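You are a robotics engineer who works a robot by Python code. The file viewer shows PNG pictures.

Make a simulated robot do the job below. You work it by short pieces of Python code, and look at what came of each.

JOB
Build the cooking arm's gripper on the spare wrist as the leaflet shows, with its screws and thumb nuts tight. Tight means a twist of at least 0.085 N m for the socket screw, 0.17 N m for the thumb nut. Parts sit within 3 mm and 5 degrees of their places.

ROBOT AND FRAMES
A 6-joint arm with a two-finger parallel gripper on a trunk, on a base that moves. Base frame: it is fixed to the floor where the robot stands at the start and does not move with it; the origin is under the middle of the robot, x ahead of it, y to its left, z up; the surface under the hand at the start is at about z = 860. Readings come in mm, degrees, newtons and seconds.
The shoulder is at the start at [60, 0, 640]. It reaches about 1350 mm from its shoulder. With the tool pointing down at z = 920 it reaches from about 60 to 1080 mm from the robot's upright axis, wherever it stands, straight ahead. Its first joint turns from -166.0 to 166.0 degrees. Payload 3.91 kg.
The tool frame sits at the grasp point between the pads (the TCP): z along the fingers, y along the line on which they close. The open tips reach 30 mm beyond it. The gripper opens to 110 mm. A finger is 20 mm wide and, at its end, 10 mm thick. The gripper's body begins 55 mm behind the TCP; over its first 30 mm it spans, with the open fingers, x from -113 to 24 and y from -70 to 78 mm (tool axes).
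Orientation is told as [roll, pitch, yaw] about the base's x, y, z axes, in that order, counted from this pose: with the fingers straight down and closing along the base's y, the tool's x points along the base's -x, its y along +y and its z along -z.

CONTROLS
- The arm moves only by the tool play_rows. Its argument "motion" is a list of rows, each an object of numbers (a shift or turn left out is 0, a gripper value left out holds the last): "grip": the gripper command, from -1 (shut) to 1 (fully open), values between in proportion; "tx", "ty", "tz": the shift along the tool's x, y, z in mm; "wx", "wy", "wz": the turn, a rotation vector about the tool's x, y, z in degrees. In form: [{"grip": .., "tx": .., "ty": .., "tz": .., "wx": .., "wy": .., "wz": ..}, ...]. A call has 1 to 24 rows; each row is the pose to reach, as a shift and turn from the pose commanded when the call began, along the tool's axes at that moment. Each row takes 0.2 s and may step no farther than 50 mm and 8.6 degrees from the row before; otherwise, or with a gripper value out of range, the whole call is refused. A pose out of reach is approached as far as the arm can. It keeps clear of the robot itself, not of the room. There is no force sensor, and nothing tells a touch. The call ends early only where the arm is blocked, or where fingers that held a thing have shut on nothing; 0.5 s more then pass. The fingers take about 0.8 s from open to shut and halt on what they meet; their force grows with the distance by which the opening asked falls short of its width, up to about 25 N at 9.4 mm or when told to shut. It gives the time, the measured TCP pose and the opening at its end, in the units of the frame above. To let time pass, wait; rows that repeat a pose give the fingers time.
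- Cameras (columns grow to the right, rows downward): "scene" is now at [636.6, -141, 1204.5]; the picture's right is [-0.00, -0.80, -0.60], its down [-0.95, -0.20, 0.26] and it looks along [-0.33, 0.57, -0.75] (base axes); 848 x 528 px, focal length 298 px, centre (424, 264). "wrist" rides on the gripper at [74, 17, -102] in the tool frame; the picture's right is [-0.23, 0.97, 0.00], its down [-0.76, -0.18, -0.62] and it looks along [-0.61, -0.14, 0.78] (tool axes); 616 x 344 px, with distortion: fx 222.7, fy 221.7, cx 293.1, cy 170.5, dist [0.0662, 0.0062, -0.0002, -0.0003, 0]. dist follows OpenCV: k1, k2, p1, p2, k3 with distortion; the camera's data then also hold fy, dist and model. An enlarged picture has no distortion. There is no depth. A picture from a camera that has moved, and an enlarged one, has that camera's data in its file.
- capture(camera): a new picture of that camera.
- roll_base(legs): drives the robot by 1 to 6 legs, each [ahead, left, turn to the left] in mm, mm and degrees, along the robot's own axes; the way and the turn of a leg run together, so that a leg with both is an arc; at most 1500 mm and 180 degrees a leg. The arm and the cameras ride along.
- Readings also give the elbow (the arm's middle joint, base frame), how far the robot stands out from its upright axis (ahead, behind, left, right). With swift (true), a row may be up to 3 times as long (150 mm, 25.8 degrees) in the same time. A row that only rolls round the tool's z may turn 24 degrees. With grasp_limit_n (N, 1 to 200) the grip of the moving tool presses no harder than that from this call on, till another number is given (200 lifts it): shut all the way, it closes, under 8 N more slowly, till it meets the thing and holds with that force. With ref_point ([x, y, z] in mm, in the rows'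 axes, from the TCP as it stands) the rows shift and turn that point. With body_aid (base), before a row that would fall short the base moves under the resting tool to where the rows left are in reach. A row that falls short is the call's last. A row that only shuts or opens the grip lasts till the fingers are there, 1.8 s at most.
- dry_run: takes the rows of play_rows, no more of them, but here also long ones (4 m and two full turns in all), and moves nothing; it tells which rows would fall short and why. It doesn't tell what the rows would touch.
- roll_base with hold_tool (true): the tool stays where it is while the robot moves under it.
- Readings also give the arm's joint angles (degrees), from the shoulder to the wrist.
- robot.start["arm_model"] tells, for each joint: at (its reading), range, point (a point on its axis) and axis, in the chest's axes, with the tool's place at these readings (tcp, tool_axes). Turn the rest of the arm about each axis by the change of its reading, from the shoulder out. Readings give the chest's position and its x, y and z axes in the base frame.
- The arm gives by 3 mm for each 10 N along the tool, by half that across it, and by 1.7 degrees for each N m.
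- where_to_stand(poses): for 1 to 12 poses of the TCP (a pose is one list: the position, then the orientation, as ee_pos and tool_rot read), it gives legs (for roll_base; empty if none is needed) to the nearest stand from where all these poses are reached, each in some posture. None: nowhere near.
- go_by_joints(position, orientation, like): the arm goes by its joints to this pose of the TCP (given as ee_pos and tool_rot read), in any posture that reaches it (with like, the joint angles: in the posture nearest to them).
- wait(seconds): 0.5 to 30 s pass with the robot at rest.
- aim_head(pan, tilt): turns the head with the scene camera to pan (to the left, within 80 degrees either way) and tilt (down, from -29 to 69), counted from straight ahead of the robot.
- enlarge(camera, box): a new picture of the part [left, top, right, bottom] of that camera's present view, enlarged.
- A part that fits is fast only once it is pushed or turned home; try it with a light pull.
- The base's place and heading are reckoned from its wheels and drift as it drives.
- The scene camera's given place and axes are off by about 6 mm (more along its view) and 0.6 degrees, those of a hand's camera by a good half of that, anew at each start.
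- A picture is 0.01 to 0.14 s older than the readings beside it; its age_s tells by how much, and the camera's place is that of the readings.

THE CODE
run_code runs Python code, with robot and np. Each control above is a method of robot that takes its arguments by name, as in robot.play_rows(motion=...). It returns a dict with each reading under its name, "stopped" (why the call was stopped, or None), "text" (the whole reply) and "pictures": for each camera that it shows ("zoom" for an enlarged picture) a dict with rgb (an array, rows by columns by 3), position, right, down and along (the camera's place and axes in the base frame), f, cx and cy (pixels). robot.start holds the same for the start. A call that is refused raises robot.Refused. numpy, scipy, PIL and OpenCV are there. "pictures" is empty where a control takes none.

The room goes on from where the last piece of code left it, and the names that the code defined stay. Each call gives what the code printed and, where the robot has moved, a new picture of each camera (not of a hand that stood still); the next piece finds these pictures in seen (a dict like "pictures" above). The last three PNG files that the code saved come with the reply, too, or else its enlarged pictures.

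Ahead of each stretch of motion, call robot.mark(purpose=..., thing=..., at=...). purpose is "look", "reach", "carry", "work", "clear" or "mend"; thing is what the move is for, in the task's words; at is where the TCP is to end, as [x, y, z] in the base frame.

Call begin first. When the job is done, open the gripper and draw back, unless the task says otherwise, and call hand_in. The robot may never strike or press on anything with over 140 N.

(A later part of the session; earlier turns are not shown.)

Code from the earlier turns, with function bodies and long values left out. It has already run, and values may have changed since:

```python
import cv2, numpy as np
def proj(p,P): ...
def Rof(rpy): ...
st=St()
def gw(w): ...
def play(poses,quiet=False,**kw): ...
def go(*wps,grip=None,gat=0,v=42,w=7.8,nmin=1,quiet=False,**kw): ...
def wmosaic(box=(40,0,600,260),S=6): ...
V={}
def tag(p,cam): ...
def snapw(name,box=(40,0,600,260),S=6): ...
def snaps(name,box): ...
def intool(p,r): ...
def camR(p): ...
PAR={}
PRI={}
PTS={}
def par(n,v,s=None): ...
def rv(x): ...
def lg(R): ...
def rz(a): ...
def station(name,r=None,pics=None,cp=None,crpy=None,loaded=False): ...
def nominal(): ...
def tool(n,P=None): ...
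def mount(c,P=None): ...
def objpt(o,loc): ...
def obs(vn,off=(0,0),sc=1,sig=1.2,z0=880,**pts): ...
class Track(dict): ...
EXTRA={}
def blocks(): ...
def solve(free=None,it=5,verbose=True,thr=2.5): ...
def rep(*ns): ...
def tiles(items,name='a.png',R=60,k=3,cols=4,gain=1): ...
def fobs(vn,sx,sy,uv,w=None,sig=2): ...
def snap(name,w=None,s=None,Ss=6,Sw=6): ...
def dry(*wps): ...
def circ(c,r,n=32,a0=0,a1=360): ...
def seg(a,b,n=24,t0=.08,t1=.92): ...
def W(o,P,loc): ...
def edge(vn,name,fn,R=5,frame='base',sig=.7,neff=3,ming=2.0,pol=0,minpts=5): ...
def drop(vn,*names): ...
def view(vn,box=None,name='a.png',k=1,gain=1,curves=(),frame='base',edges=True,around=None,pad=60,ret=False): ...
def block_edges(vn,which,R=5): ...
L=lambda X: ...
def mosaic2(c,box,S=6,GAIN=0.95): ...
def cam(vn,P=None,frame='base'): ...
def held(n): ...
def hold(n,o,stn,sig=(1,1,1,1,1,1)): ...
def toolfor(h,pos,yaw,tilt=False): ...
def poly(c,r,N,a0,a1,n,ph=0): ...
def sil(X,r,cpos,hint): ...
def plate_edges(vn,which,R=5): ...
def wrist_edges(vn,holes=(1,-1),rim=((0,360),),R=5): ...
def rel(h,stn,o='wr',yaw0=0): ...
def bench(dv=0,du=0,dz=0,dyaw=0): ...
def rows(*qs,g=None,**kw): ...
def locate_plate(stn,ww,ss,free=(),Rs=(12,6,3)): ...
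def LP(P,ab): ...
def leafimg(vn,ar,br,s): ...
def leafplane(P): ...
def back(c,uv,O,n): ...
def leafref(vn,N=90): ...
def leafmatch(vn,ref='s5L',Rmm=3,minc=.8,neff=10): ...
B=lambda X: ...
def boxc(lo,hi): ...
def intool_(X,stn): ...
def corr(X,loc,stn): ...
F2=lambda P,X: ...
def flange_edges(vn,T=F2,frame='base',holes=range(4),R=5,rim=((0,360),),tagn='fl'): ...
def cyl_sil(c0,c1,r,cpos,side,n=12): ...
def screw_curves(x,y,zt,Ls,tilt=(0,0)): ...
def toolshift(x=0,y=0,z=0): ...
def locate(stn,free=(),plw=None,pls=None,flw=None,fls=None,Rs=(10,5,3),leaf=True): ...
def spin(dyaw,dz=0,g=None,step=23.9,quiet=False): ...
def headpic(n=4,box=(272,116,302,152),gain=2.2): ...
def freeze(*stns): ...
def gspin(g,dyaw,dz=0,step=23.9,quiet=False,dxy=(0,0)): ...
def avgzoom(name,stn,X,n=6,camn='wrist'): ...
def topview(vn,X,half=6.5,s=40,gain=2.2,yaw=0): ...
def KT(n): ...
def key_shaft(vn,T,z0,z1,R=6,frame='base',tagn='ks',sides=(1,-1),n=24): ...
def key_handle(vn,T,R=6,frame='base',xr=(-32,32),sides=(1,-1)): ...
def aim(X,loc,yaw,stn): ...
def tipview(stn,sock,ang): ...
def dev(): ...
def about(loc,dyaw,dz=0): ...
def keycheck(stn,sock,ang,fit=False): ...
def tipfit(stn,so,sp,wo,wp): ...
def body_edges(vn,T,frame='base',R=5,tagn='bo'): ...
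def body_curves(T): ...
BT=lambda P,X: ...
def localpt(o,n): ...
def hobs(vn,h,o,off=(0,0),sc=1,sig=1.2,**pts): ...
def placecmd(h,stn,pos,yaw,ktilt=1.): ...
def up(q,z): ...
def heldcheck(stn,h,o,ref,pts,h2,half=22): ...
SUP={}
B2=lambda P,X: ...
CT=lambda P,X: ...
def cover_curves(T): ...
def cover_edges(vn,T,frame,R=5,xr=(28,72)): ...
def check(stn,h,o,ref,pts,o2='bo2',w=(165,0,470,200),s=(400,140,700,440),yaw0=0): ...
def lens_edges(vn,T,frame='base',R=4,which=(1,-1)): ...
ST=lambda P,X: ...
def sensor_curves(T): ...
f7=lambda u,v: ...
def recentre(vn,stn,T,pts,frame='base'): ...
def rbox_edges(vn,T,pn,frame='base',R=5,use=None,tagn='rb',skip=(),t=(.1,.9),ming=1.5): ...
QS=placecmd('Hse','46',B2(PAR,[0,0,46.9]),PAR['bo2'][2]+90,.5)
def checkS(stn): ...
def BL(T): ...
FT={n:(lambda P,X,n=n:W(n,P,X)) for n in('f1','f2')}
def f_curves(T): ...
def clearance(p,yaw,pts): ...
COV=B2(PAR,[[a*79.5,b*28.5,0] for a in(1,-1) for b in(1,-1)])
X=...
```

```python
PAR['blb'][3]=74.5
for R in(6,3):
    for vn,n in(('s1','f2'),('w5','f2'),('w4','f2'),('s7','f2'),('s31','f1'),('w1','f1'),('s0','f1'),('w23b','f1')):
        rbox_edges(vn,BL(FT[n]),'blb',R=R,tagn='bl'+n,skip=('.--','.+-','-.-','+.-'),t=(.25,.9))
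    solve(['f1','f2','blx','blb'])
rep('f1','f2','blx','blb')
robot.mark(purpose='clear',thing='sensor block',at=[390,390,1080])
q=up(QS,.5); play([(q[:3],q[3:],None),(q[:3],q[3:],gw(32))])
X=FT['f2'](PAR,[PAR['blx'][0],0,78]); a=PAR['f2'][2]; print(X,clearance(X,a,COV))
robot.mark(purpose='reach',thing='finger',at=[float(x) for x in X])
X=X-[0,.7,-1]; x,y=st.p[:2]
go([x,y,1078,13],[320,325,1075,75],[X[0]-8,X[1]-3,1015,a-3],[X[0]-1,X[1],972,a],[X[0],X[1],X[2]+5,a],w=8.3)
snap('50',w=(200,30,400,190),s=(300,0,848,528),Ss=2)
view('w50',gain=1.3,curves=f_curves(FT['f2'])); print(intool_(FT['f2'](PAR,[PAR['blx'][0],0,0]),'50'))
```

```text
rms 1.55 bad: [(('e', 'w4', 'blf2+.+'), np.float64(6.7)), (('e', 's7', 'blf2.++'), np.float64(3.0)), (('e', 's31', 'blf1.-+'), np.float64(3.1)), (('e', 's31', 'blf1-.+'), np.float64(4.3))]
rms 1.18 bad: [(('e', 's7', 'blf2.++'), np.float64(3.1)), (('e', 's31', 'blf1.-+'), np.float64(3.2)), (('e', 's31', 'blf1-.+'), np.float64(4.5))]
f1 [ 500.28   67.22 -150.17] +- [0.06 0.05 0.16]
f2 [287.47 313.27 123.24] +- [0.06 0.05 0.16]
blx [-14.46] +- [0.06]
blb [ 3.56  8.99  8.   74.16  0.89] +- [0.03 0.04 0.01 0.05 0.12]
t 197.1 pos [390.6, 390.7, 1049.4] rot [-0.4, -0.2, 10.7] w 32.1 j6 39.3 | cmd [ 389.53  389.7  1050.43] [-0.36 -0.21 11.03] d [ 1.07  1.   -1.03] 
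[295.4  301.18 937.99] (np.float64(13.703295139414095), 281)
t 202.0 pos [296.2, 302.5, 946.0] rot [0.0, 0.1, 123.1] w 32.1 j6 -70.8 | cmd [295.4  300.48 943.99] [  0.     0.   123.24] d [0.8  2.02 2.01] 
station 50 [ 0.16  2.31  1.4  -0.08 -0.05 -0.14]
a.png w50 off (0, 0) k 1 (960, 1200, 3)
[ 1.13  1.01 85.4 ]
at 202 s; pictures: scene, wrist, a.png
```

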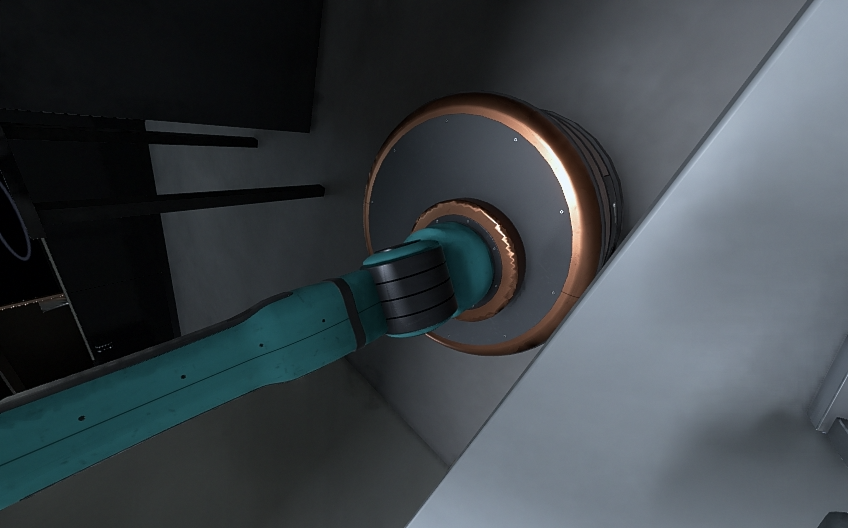

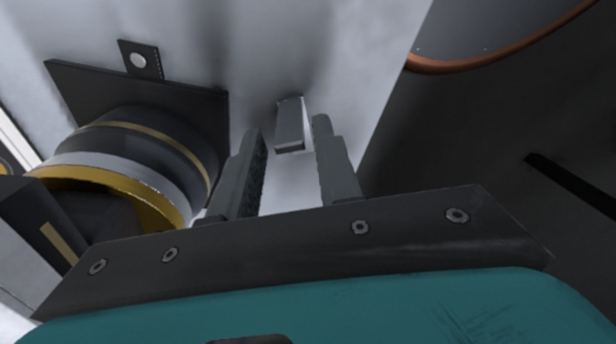

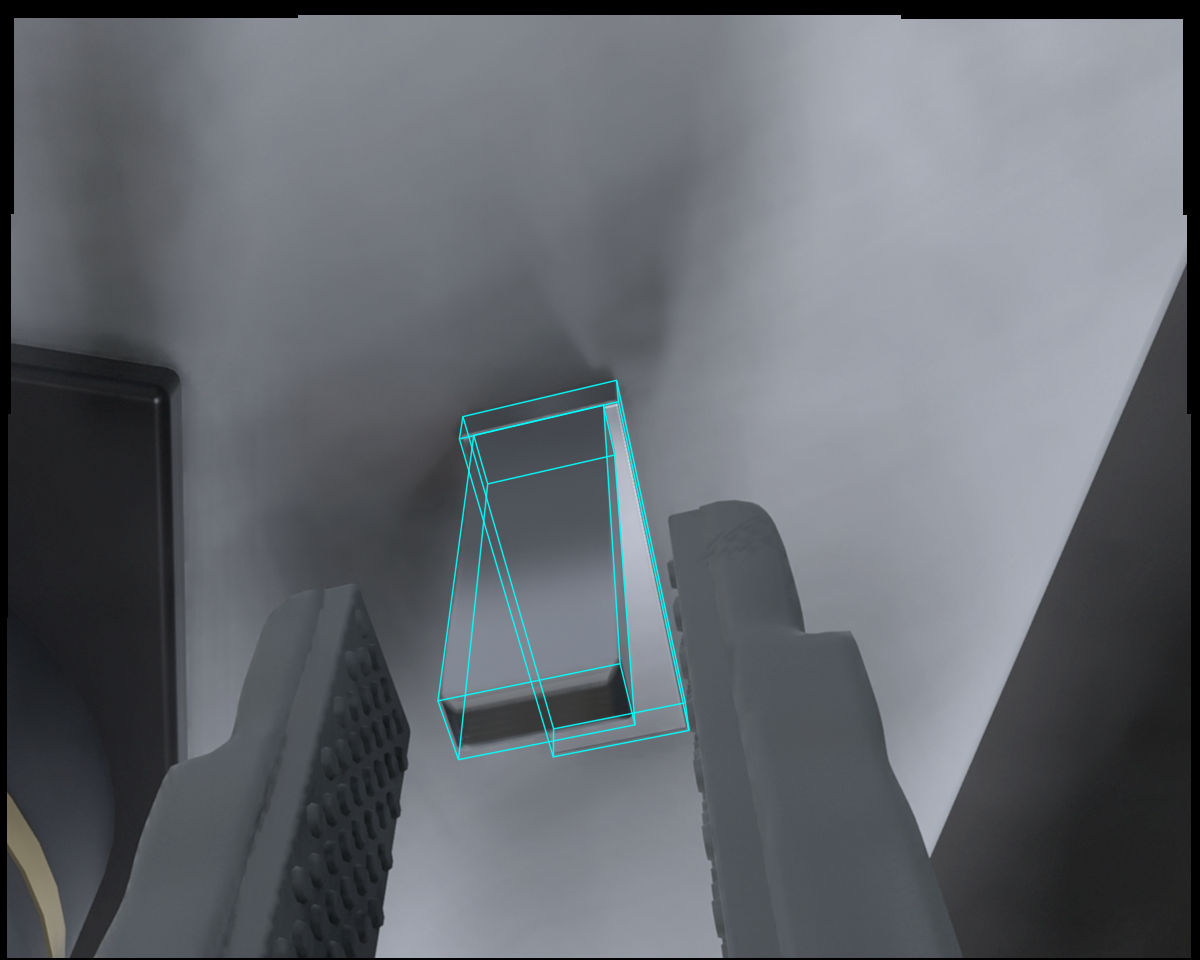

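```python
q=toolshift(1.1,1.0,6.8); q1=toolshift(1.1,1.0,4); play([(q1[:3],q1[3:],None),(q[:3],q[3:],None),(q[:3],q[3:],None),(q[:3],q[3:],-1)])
snap('51',w=(30,30,340,170))
plate_edges('w51',[('v',-1,.03,.3)],6); obs('w51',sig=3,bolt2=proj(cam('w51'),PTS['bolt2'](PAR))); tiles([('w51',proj(cam('w51'),PTS['bolt2'](PAR)),'b')],name='c.png',cols=1,R=70)
freeze('51'); hold('Hf2','f2','51',(1.5,1,.35,.7,1,1)); print(PAR['Hf2'])
FP=B2(PAR,[36,0,65]); q=toolfor('Hf2',FP+[0,0,20],PAR['bo2'][2]); q[:3]-=[0,1.3,0]
robot.mark(purpose='carry',thing='finger',at=[float(q[0]),float(q[1]),float(q[2]-20)])
x,y=st.p[:2];a=st.rpy[2]
go([x-1,y,965,a],[x-8,y,1040,a-2],[305,330,1128,112],np.r_[q[:2]+[-8,-8],1136,0,0,q[5]+1],q,v=38)
snap('52',w=(100,20,400,190),s=(480,60,848,528),Ss=3); locate('52')
view('w52',k=.9,gain=1.2,curves=[B2(PAR,circ([x,0,z],1.7,21,0,378)) for x,z in((58,81.55),(-58,81.55),(35.8,72.3),(-35.8,72.3))]); view('s52',name='b.png',k=.8,gain=1.2)
```

```text
t 203.4 pos [295.7, 299.7, 937.4] rot [0.1, 0.1, 123.1] w 17.3 j6 -71.0 | cmd [295.17 299.01 937.19] [  0.     0.   123.24] d [0.53 0.69 0.21] 
station 51 [-0.14  0.9   0.85 -0.11  0.01 -0.16]
[-15.44  -1.06  78.03   0.     0.     0.  ]
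t 206.1 pos [384.7, 410.0, 1114.9] rot [-0.1, 0.0, 100.9] w 17.3 j6 -49.1 | cmd [ 384.92  409.48 1115.17] [  0.     0.   100.68] d [-0.22  0.52 -0.27] 
station 52 [-0.81  0.97 -0.1  -0.   -0.09  0.26]
rms 1.3 bad: []
S52 [-0.61  1.28  0.02  0.05 -0.12  0.28] +- [0.19 0.19 0.17 0.04 0.05 0.04]
a.png w52 off (0, 0) k 0.9 (918, 1620, 3)
b.png s52 off (0, 0) k 0.8 (1123, 883, 3)
at 206 s; pictures: scene, wrist, c.png, a.png, b.png
```

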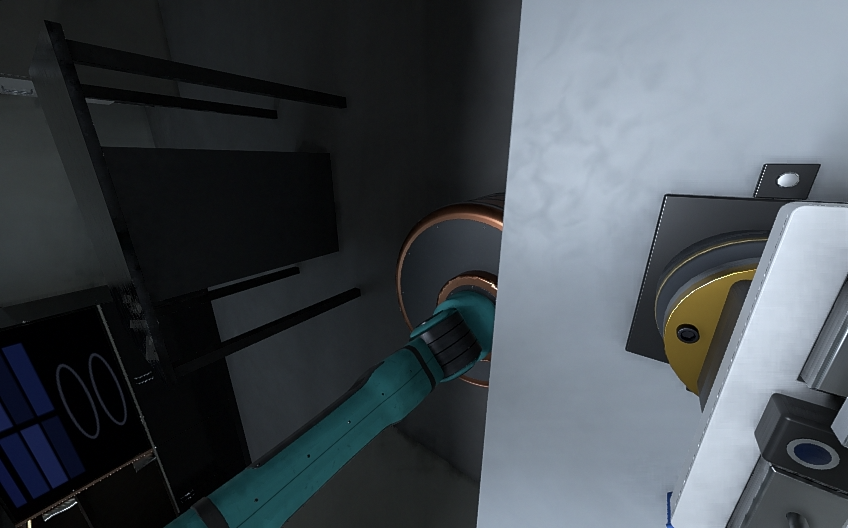

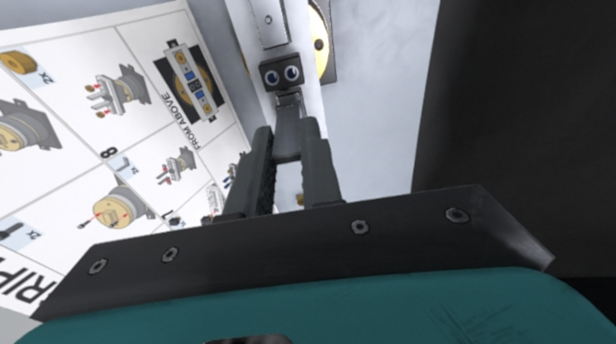

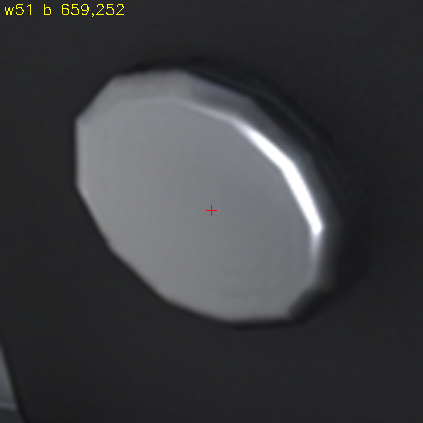

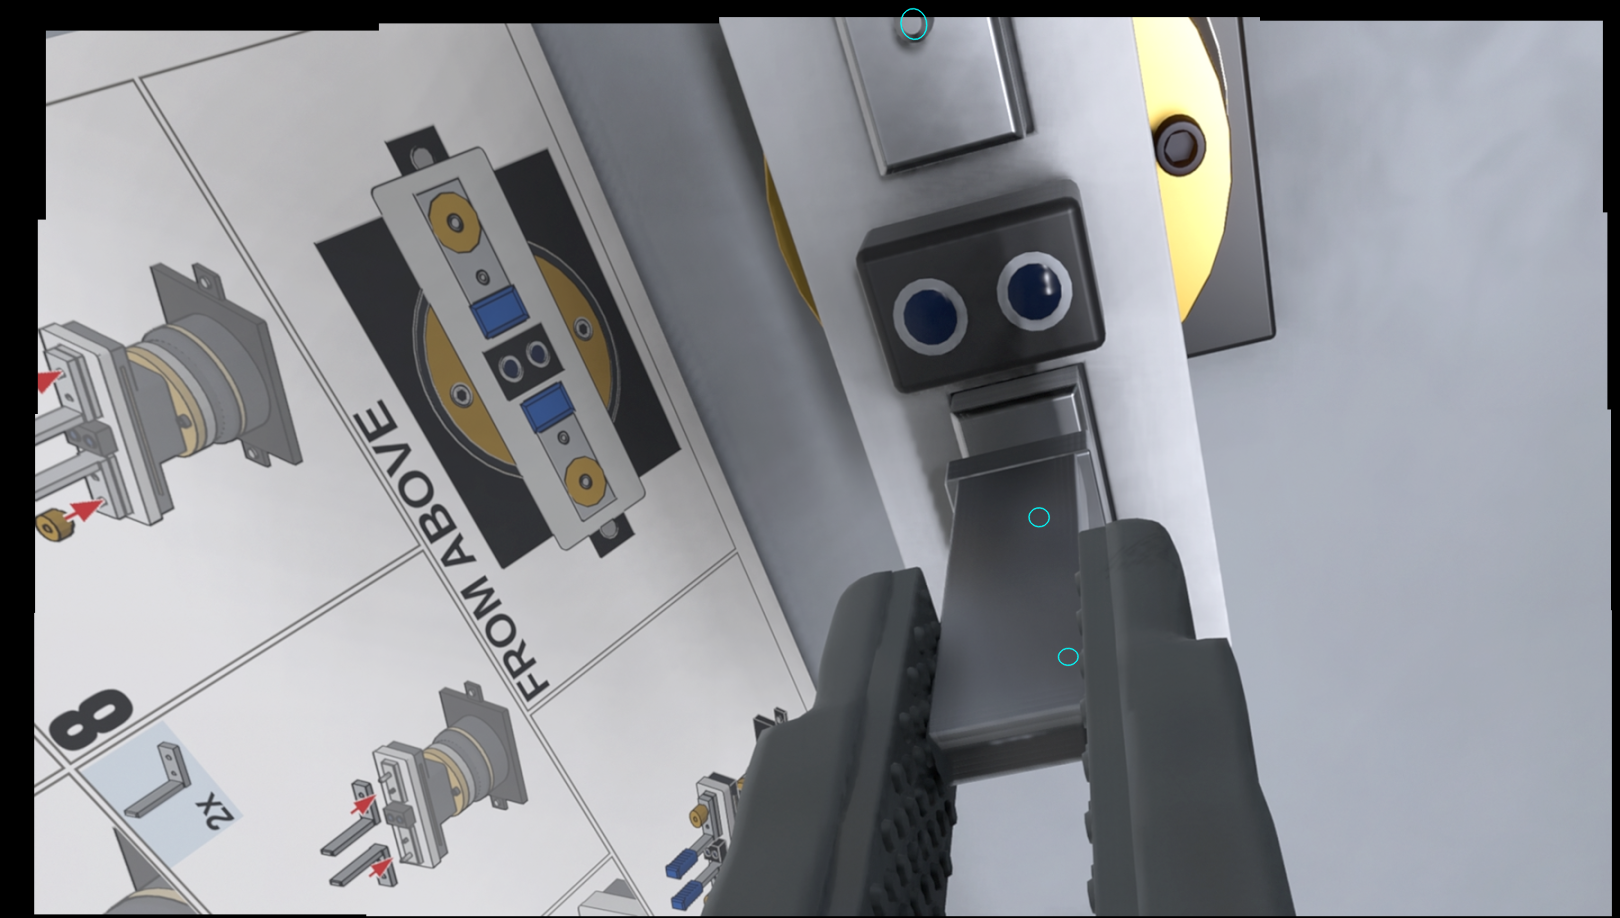

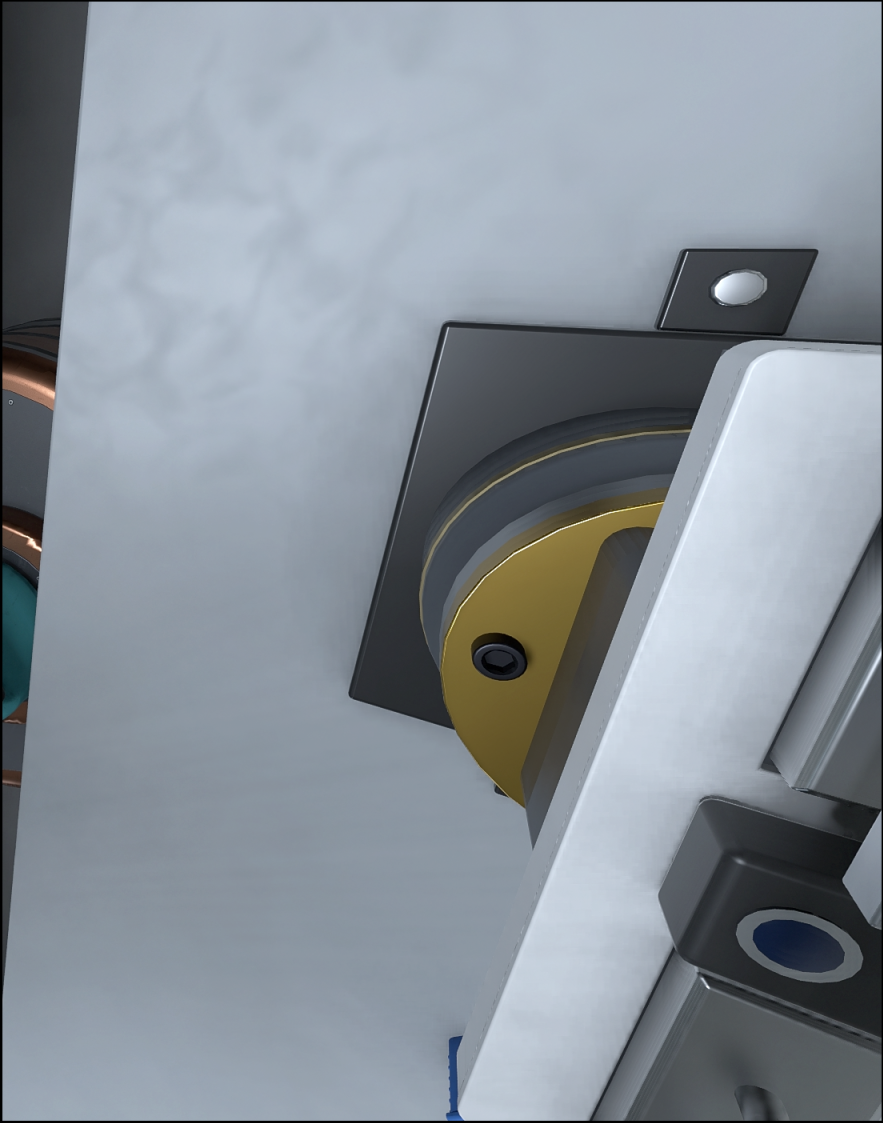

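```python
par('se2',[0,-.15,90,47.1],[.3,.3,.5,.3]); S2=lambda P,X:B2(P,np.array(X,float)@rz(P['se2'][2]).T+[P['se2'][0],P['se2'][1],P['se2'][3]])
par('ftb',[27,11,0,8,.35],[.1,.1,.05,.1,.01]); FB=lambda T:(lambda P,X:T(P,np.array(X,float)+[9,0,0]))
obs('s52',(0,0),.8,bolt3=(740,289),sig=2); obs('w52',(0,0),.9,Pinm=(911,23),sig=1.5)
for R in(6,3):
    lens_edges('w52',S2,R=R); lens_edges('s52',S2,R=R,which=(1,)); plate_edges('s52',[('u',-1,.03,.25),('u',1,.03,.35)],R); solve(['S52','se2'])
rep('S52','se2')
def hpt(vn,h,name,X,uv,sig=1.5):
    EXTRA[('h',vn,name)]=lambda P:(proj(cam(vn,P,'tool'),held(h)(P,X))-np.array(uv))/sig
hpt('s52','Hf2','c',[-17.9,10.9,0.1],(842/.8,881/.8),2); hpt('w52','Hf2','a',[-17.9,-10.9,0.1],(947/.9,463/.9)); hpt('w52','Hf2','b',[-17.9,10.9,0.1],(1086/.9,430/.9))
solve(['Hf2'])
for R in(6,3):
    rbox_edges('w52',FB(held('Hf2')),'ftb','tool',R,use={'-.-':(.1,.9),'.+-':(.02,.2)},tagn='ft',ming=1)
    rbox_edges('w52',BL(held('Hf2')),'blb','tool',R,use={'--.':(.15,.7),'+.+':(.15,.8)},tagn='bl',ming=1); solve(['Hf2'])
rep('Hf2'); rel('Hf2','52','bo2')
view('w52',(980,400,1280,900),k=2.2,gain=1.4,frame='tool',curves=f_curves(held('Hf2')))
```

```text
rms 0.86 bad: []
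rms 0.86 bad: []
S52 [-0.71  1.32  0.13  0.02 -0.13  0.28] +- [0.15 0.13 0.12 0.03 0.04 0.02]
se2 [-0.06 -0.12 89.96 47.3 ] +- [0.1  0.11 0.3  0.14]
rms 0.24 bad: []
rms 2.11 bad: [(('h', 's52', 'c'), array([-3.8,  0.2]))]
rms 1.78 bad: [(('h', 's52', 'c'), array([-4.4,  0.1]))]
Hf2 [-15.2   -0.03  77.87  -0.26  -0.32  -0.34] +- [0.08 0.1  0.21 0.13 0.08 0.37]
rel (v,u,z) [ 35.92   1.62 177.45] rot [ 0.07 -0.41  0.61]
a.png w52 off (980, 400) k 2.2 (1100, 660, 3)
at 206 s; pictures: a.png
```

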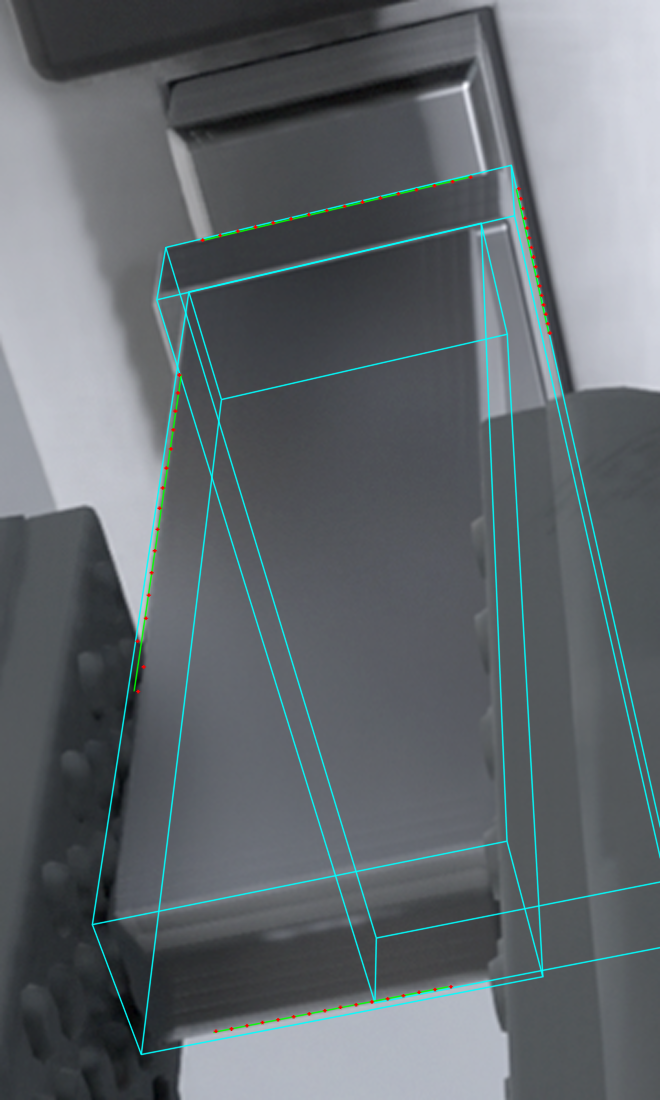

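```python
drop('w52','ft.+-'); solve(['Hf2']); rep('Hf2'); X,e=rel('Hf2','52','bo2')
QF=placecmd('Hf2','52',B2(PAR,[35.9,0,65]),PAR['bo2'][2],.6); print(QF-np.r_[st.p,st.rpy])
rows(*[up(QF,z) for z in(19,17.5,15.5,13,10,7.5,5,2,-1,-2.5,-2.5)]); print(dev())
def checkF(stn,h):
    snap(stn,w=(130,20,350,180)); locate(stn)
    for R in(6,3): lens_edges('w'+stn,S2,R=R); solve(['S'+stn],verbose=False)
    rel(h,stn,'bo2'); freeze(stn); view('w'+stn,(600,0,1320,960),gain=1.3,frame='tool',curves=f_curves(held(h)))
checkF('53','Hf2')
```

```text
rms 0.78 bad: []
Hf2 [-15.27  -0.7   78.04   0.51  -0.29   0.12] +- [0.09 0.15 0.21 0.16 0.08 0.39]
rel (v,u,z) [ 35.99   0.95 177.28] rot [-0.7  -0.38  0.16]
[  1.41   0.49 -20.06   0.42   0.23  -0.16]
t 208.3 pos [386.4, 409.8, 1095.7] rot [0.3, -0.2, 100.3] w 17.3 j6 -48.9 | cmd [ 386.33  409.97 1092.61] [  0.42   0.23 100.53] d [ 0.07 -0.17  3.09] 
[-0.27  0.72  3.04  0.43 -0.13 -0.18]
station 53 [-0.34  0.68  3.02  0.43 -0.12 -0.18]
rms 0.45 bad: []
S53 [-0.14  0.98  3.35  0.48 -0.18 -0.1 ] +- [0.2  0.2  0.19 0.05 0.05 0.04]
rel (v,u,z) [ 36.05  -0.72 157.97] rot [-0.45 -0.59 -0.39]
a.png w53 off (600, 0) k 1 (960, 720, 3)
at 208 s; pictures: scene, wrist, a.png
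```

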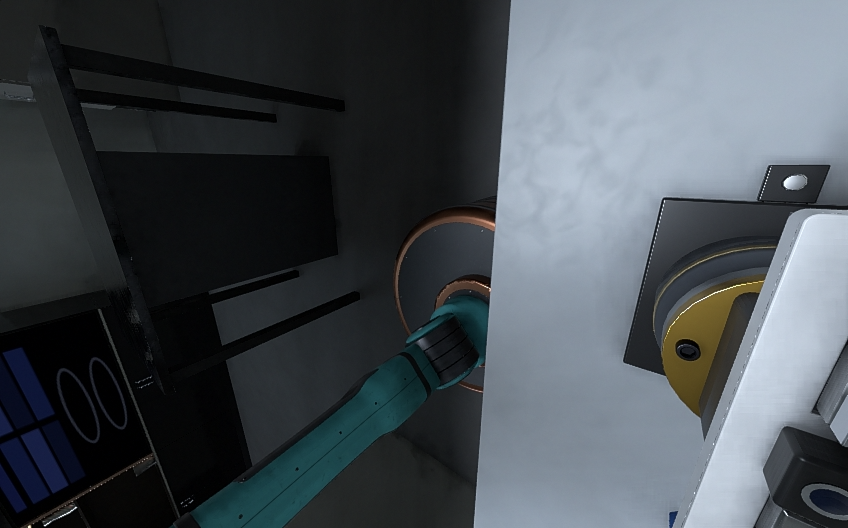

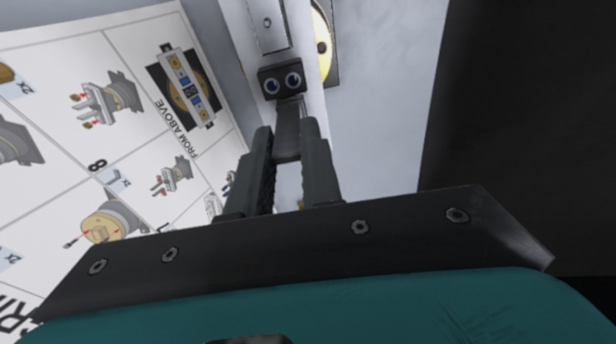

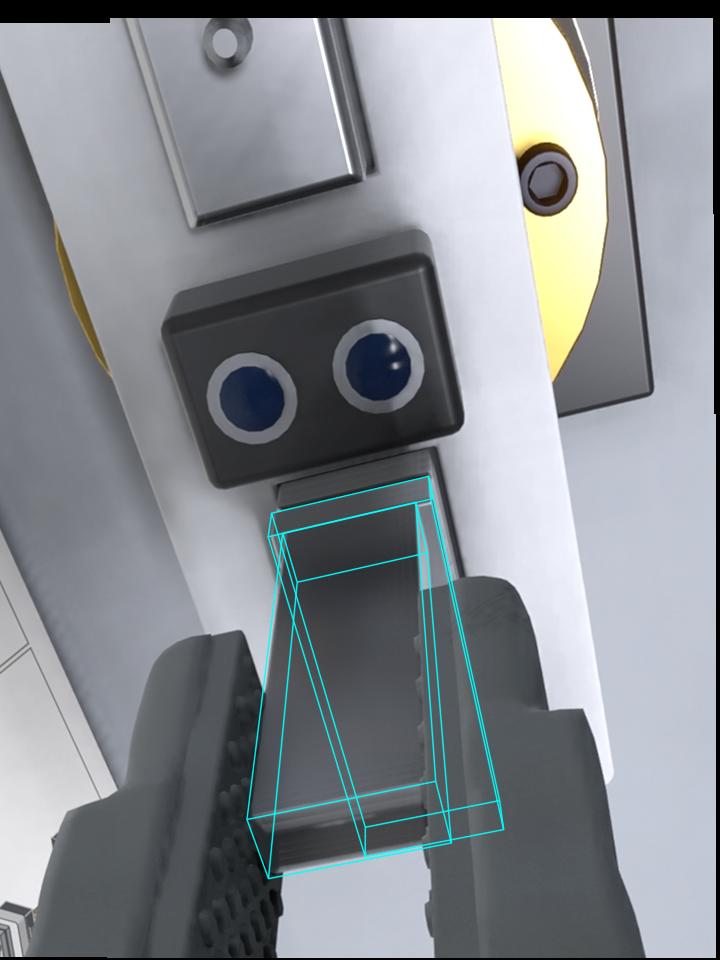

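```python
robot.mark(purpose='clear',thing='finger',at=[386,410,1135])
q=up(QF,.4); play([(q[:3],q[3:],None),(q[:3],q[3:],gw(28))])
X=FT['f1'](PAR,[PAR['blx'][0],0,78]); a=PAR['f1'][2]+270; print(X,a)
robot.mark(purpose='reach',thing='finger',at=[float(x) for x in X])
X=X-[0,.5,0]; x,y=st.p[:2]
go([x,y,1135,101],[440,290,1135,108],[X[0]-6,X[1]+10,1020,a-1],[X[0],X[1],972,a],[X[0],X[1],X[2]+6,a])
snap('54',w=(200,30,400,190),s=(300,0,848,528),Ss=2)
view('w54',gain=1.3,curves=f_curves(FT['f1'])); print(intool_(FT['f1'](PAR,[PAR['blx'][0],0,0]),'54'))
```

```text
t 209.7 pos [385.5, 410.1, 1095.7] rot [0.4, 0.4, 100.3] w 28.2 j6 -48.7 | cmd [ 386.33  409.97 1095.51] [  0.42   0.23 100.53] d [-0.83  0.13  0.19] 
[512.83  74.41 937.99] 119.82579970592991
t 213.1 pos [512.0, 72.6, 944.5] rot [-0.1, 0.0, 120.0] w 28.2 j6 -110.7 | cmd [512.83  73.91 943.99] [  0.     0.   119.83] d [-0.83 -1.31  0.51] 
station 54 [-0.98 -0.48  0.04  0.05 -0.1   0.19]
a.png w54 off (0, 0) k 1 (960, 1200, 3)
[-0.36 -1.17 84.04]
at 213 s; pictures: scene, wrist, a.png
```

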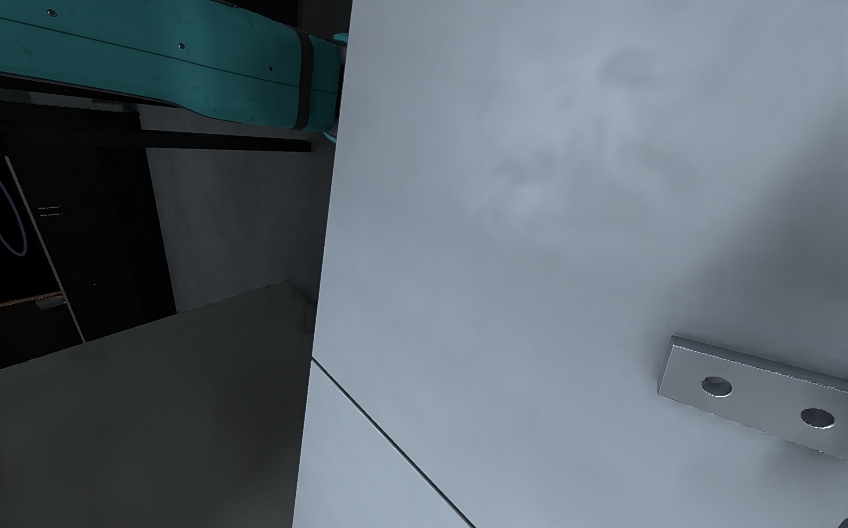

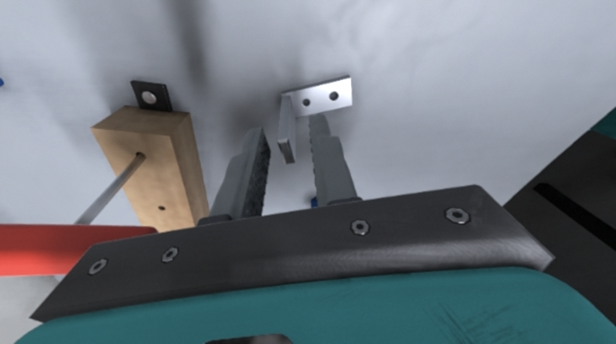

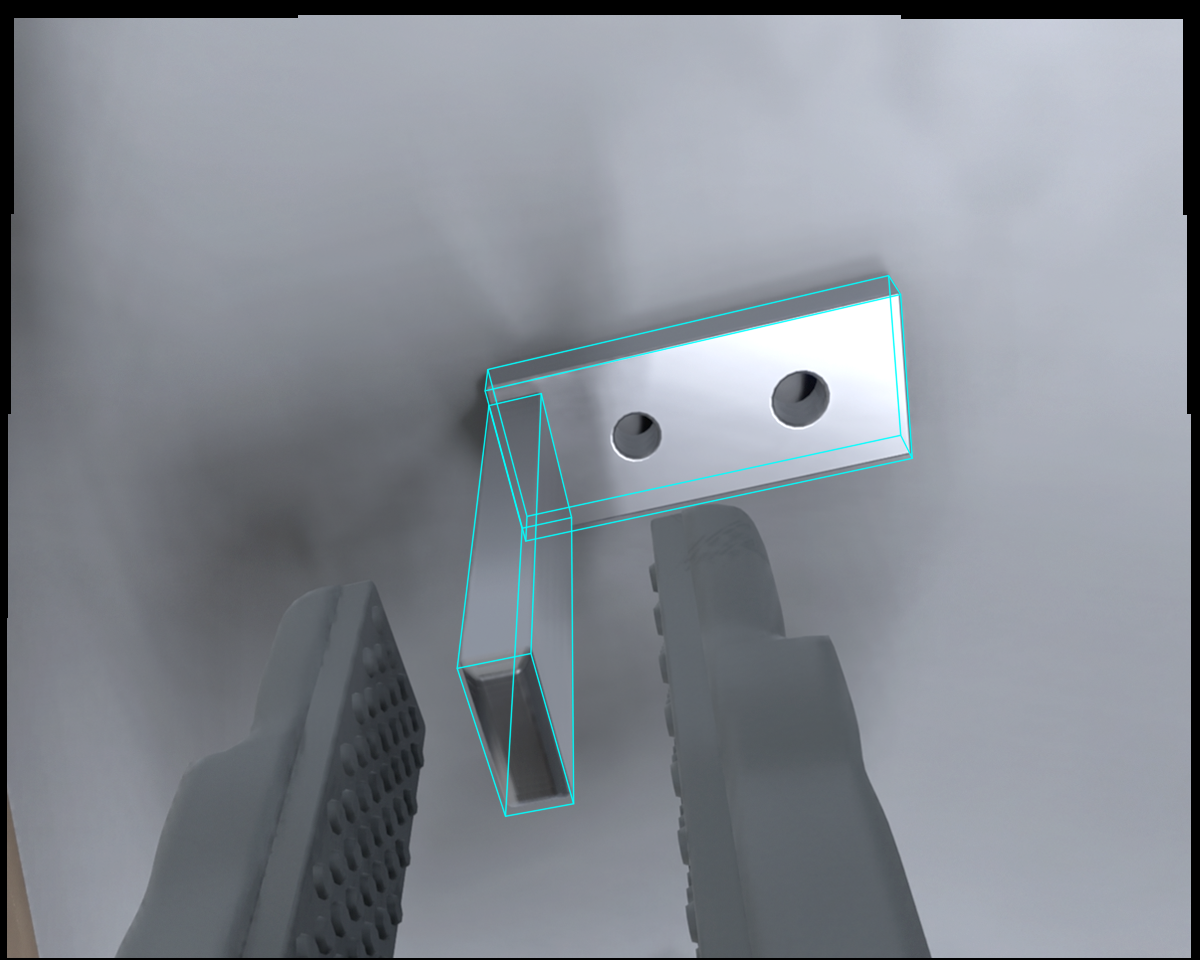

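```python
q=toolshift(-.2,-1.2,5); q1=toolshift(-.2,-1.2,3); play([(q1[:3],q1[3:],None),(q[:3],q[3:],None),(q[:3],q[3:],None),(q[:3],q[3:],-1)])
station('55'); nominal(); PAR['S55']=PRI['S55'][0].copy(); hold('Hf1','f1','55',(1.5,1.5,.6,1,1,1)); print(PAR['Hf1'])
FM=B2(PAR,[-35.9,0,65.7]); q=toolfor('Hf1',FM+[0,0,20],PAR['bo2'][2]+180); q[:3]-=[-.6,.8,-.7]; print(q)
robot.mark(purpose='carry',thing='finger',at=[float(q[0]),float(q[1]),float(q[2]-20)])
x,y=st.p[:2];a=st.rpy[2]
go([x,y,968,a],[490,120,1065,135],[420,300,1135,178],np.r_[q[:2]+[2,-8],1132,0,0,q[5]-1],q,v=38,w=8.3)
snap('56',w=(180,20,420,190),s=(600,240,848,528),Ss=4)
V['s56L']=tag(mosaic2('scene',(380,330,680,528),3),'scene'); V['s56L']['stn']='56'
view('w56',gain=1.2,curves=[B2(PAR,circ([x,0,z],1.7,21,0,378)) for x,z in((58,81.55),(-58,81.55),(35.8,72.3),(-35.8,72.3))]); view('s56',name='b.png',gain=1.2)
```

```text
t 215.1 pos [514.3, 74.4, 937.8] rot [0.1, 0.0, 120.0] w 6.0 j6 -110.5 | cmd [513.77  74.68 938.99] [  0.     0.   119.83] d [ 0.53 -0.28 -1.19] 
[-0.22 15.54 78.46  0.    0.    0.  ]
[ 394.46  370.03 1117.      0.      0.    191.01]
t 218.7 pos [395.5, 370.4, 1114.6] rot [-0.1, 0.0, -168.9] w 5.9 j6 -143.0 | cmd [ 394.46  370.03 1117.  ] [  0.     0.   191.01] d [ 1.04  0.37 -2.4 ] 
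station 56 [ 0.65  0.76 -1.92  0.07  0.02  0.03]
a.png w56 off (0, 0) k 1 (1020, 1440, 3)
b.png s56 off (0, 0) k 1 (1152, 992, 3)
at 219 s; pictures: scene, wrist, a.png, b.png
```

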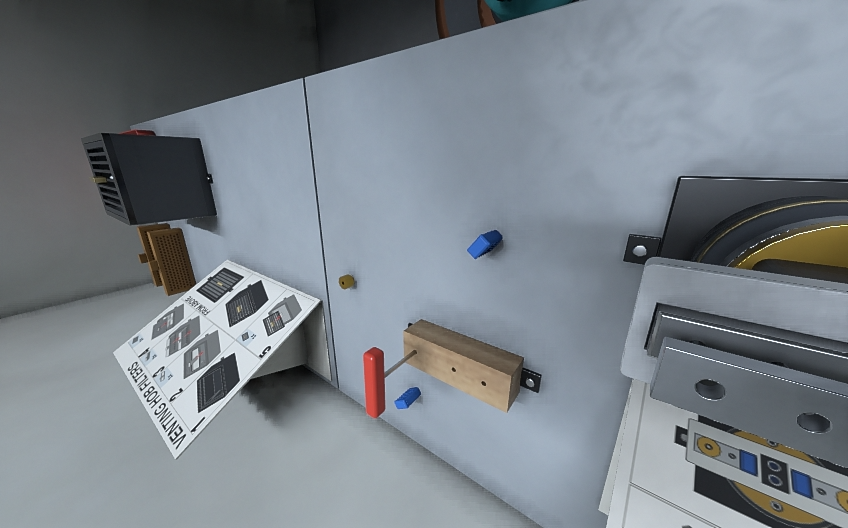

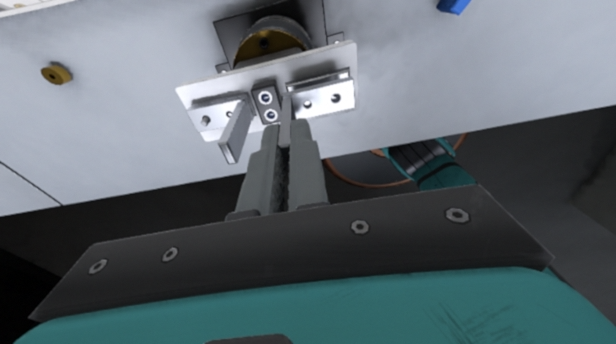

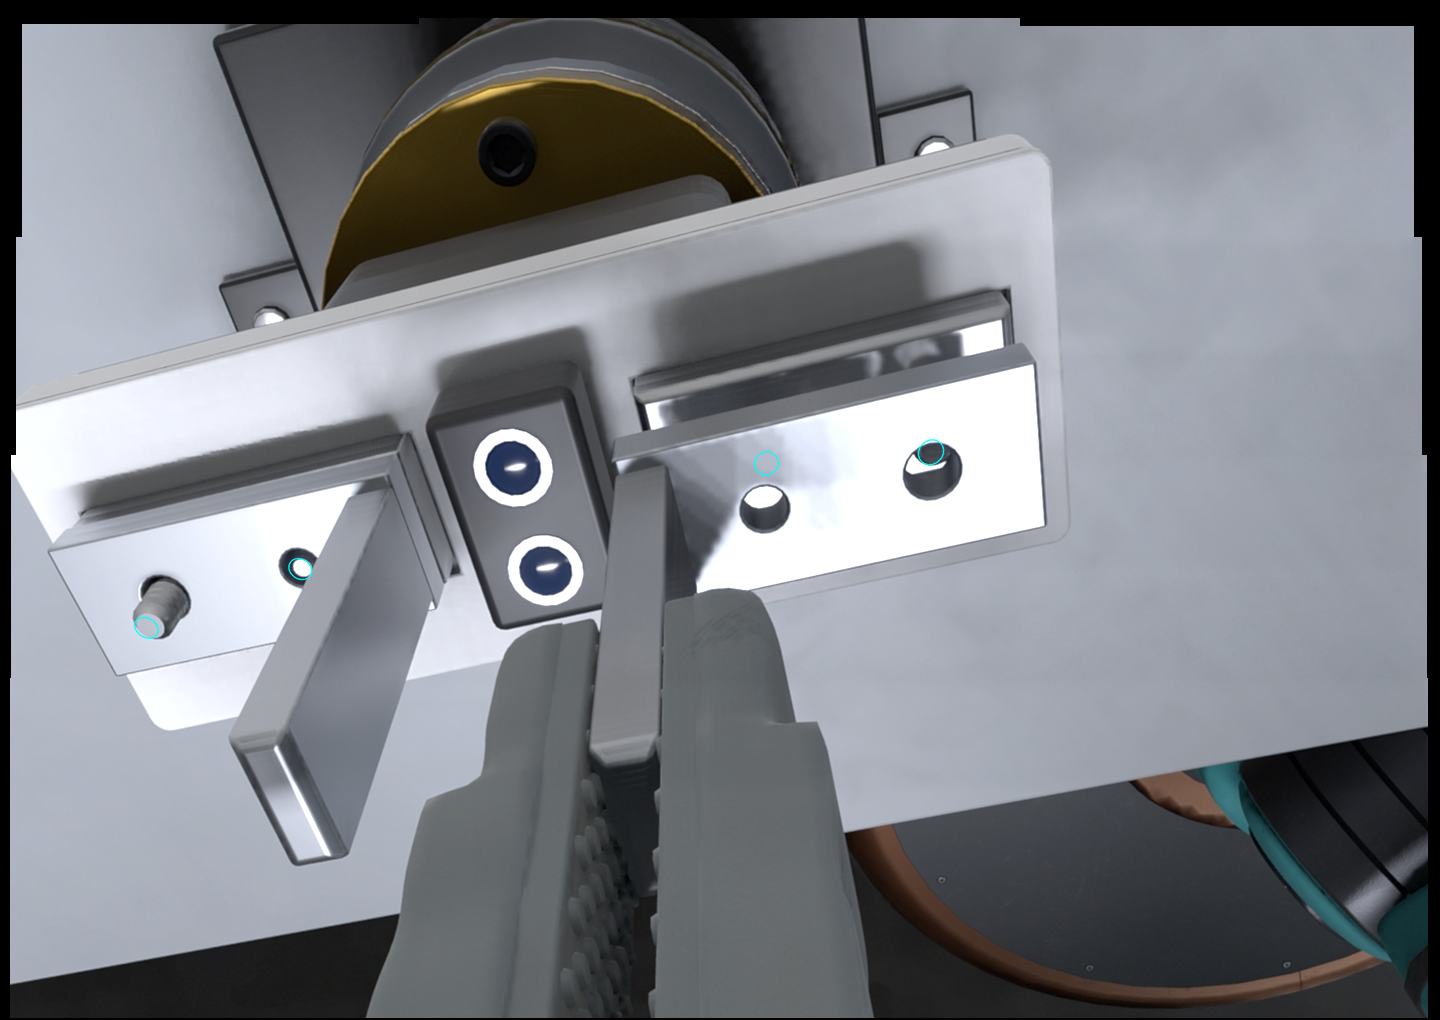

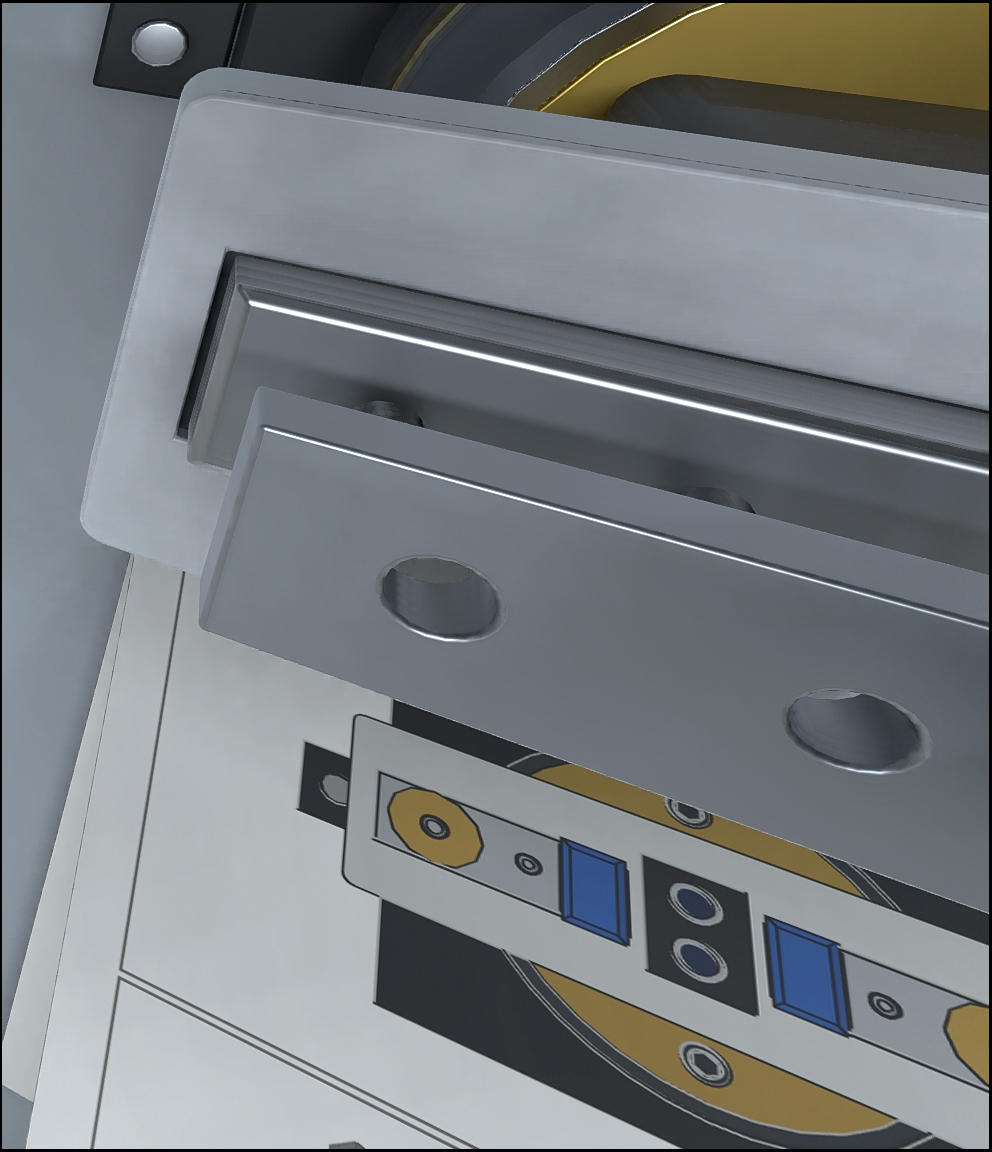

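```python
obs('w56',(0,0),1,Studp=(150,626),Pinp=(301.5,567.5))
obs('s56',(0,0),1,bolt2=(159,43))
locate('56')
for R in (6,3): lens_edges('w56',S2,R=R); solve(['S56'],verbose=False)
rep('S56')
print(PAR['Hf1'])
hobs('w56','Hf1','f1',f1i=(765,508.5),f1o=(933,471))
hobs('s56','Hf1','f1',f1o=(441,598),f1i=(857,731))
solve(['Hf1']); rep('Hf1')
rel('Hf1','56','bo2',180)
QF=placecmd('Hf1','56',B2(PAR,[-35.9,0,65.7]),PAR['bo2'][2]+180,.6); print(QF, st.p, st.rpy)
print(V['w56']['rgb'].shape,V['s56']['rgb'].shape)
view('w56',(0,0,1320,960),'a',gain=1.3,frame='tool',curves=f_curves(held('Hf1')))
view('s56',(0,0,V['s56']['rgb'].shape[1],V['s56']['rgb'].shape[0]),'b',gain=1.3,frame='tool',curves=f_curves(held('Hf1')))
```

```text
rms 0.6 bad: []
S56 [ 0.55  1.13 -1.82  0.11  0.04  0.04] +- [0.18 0.14 0.16 0.03 0.05 0.03]
S56 [ 0.39  1.3  -1.74  0.08  0.02  0.  ] +- [0.14 0.08 0.15 0.03 0.04 0.03]
[-0.22 15.54 78.46  0.    0.    0.  ]
rms 0.66 bad: []
Hf1 [ 0.1  14.26 78.63 -0.06 -0.02 -0.08] +- [0.16 0.08 0.14 0.46 1.   0.33]
rel (v,u,z) [-34.2   -1.37 176.63] rot [ 0.01 -0.13  0.08]
[ 393.42  368.21 1098.21    0.08    0.01  190.93] [ 394.46  370.03 1117.  ] [  0.     0.   191.01]
(1020, 1440, 3) (1152, 992, 3)
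Traceback (most recent call last):
  File "code88", line 13, in <module>
    view('w56',(0,0,1320,960),'a',gain=1.3,frame='tool',curves=f_curves(held('Hf1')))
    ~~~~^^^^^^^^^^^^^^^^^^^^^^^^^^^^^^^^^^^^^^^^^^^^^^^^^^^^^^^^^^^^^^^^^^^^^^^^^^^^^
  File "code15", line 46, in view
    save(name,im); print(name,vn,'off',(l,t),'k',k,im.shape)
    ~~~~^^^^^^^^^
  File "code2", line 5, in save
    def save(name,a): Image.fromarray(np.ascontiguousarray(a).astype(np.uint8)).save(name)
                      ~~~~~~~~~~~~~~~~~~~~~~~~~~~~~~~~~~~~~~~~~~~~~~~~~~~~~~~~~~~~~~^^^^^^
ValueError: unknown file extension:
at 219 s; pictures: none, as the robot has not moved
```

```python
view('w56',(0,0,1320,960),'a.png',gain=1.3,frame='tool',curves=f_curves(held('Hf1')))
view('s56',(0,0,992,1152),'b.png',gain=1.3,frame='tool',curves=f_curves(held('Hf1')))
```

```text
a.png w56 off (0, 0) k 1 (960, 1320, 3)
b.png s56 off (0, 0) k 1 (1152, 992, 3)
at 219 s; pictures: a.png, b.png
```

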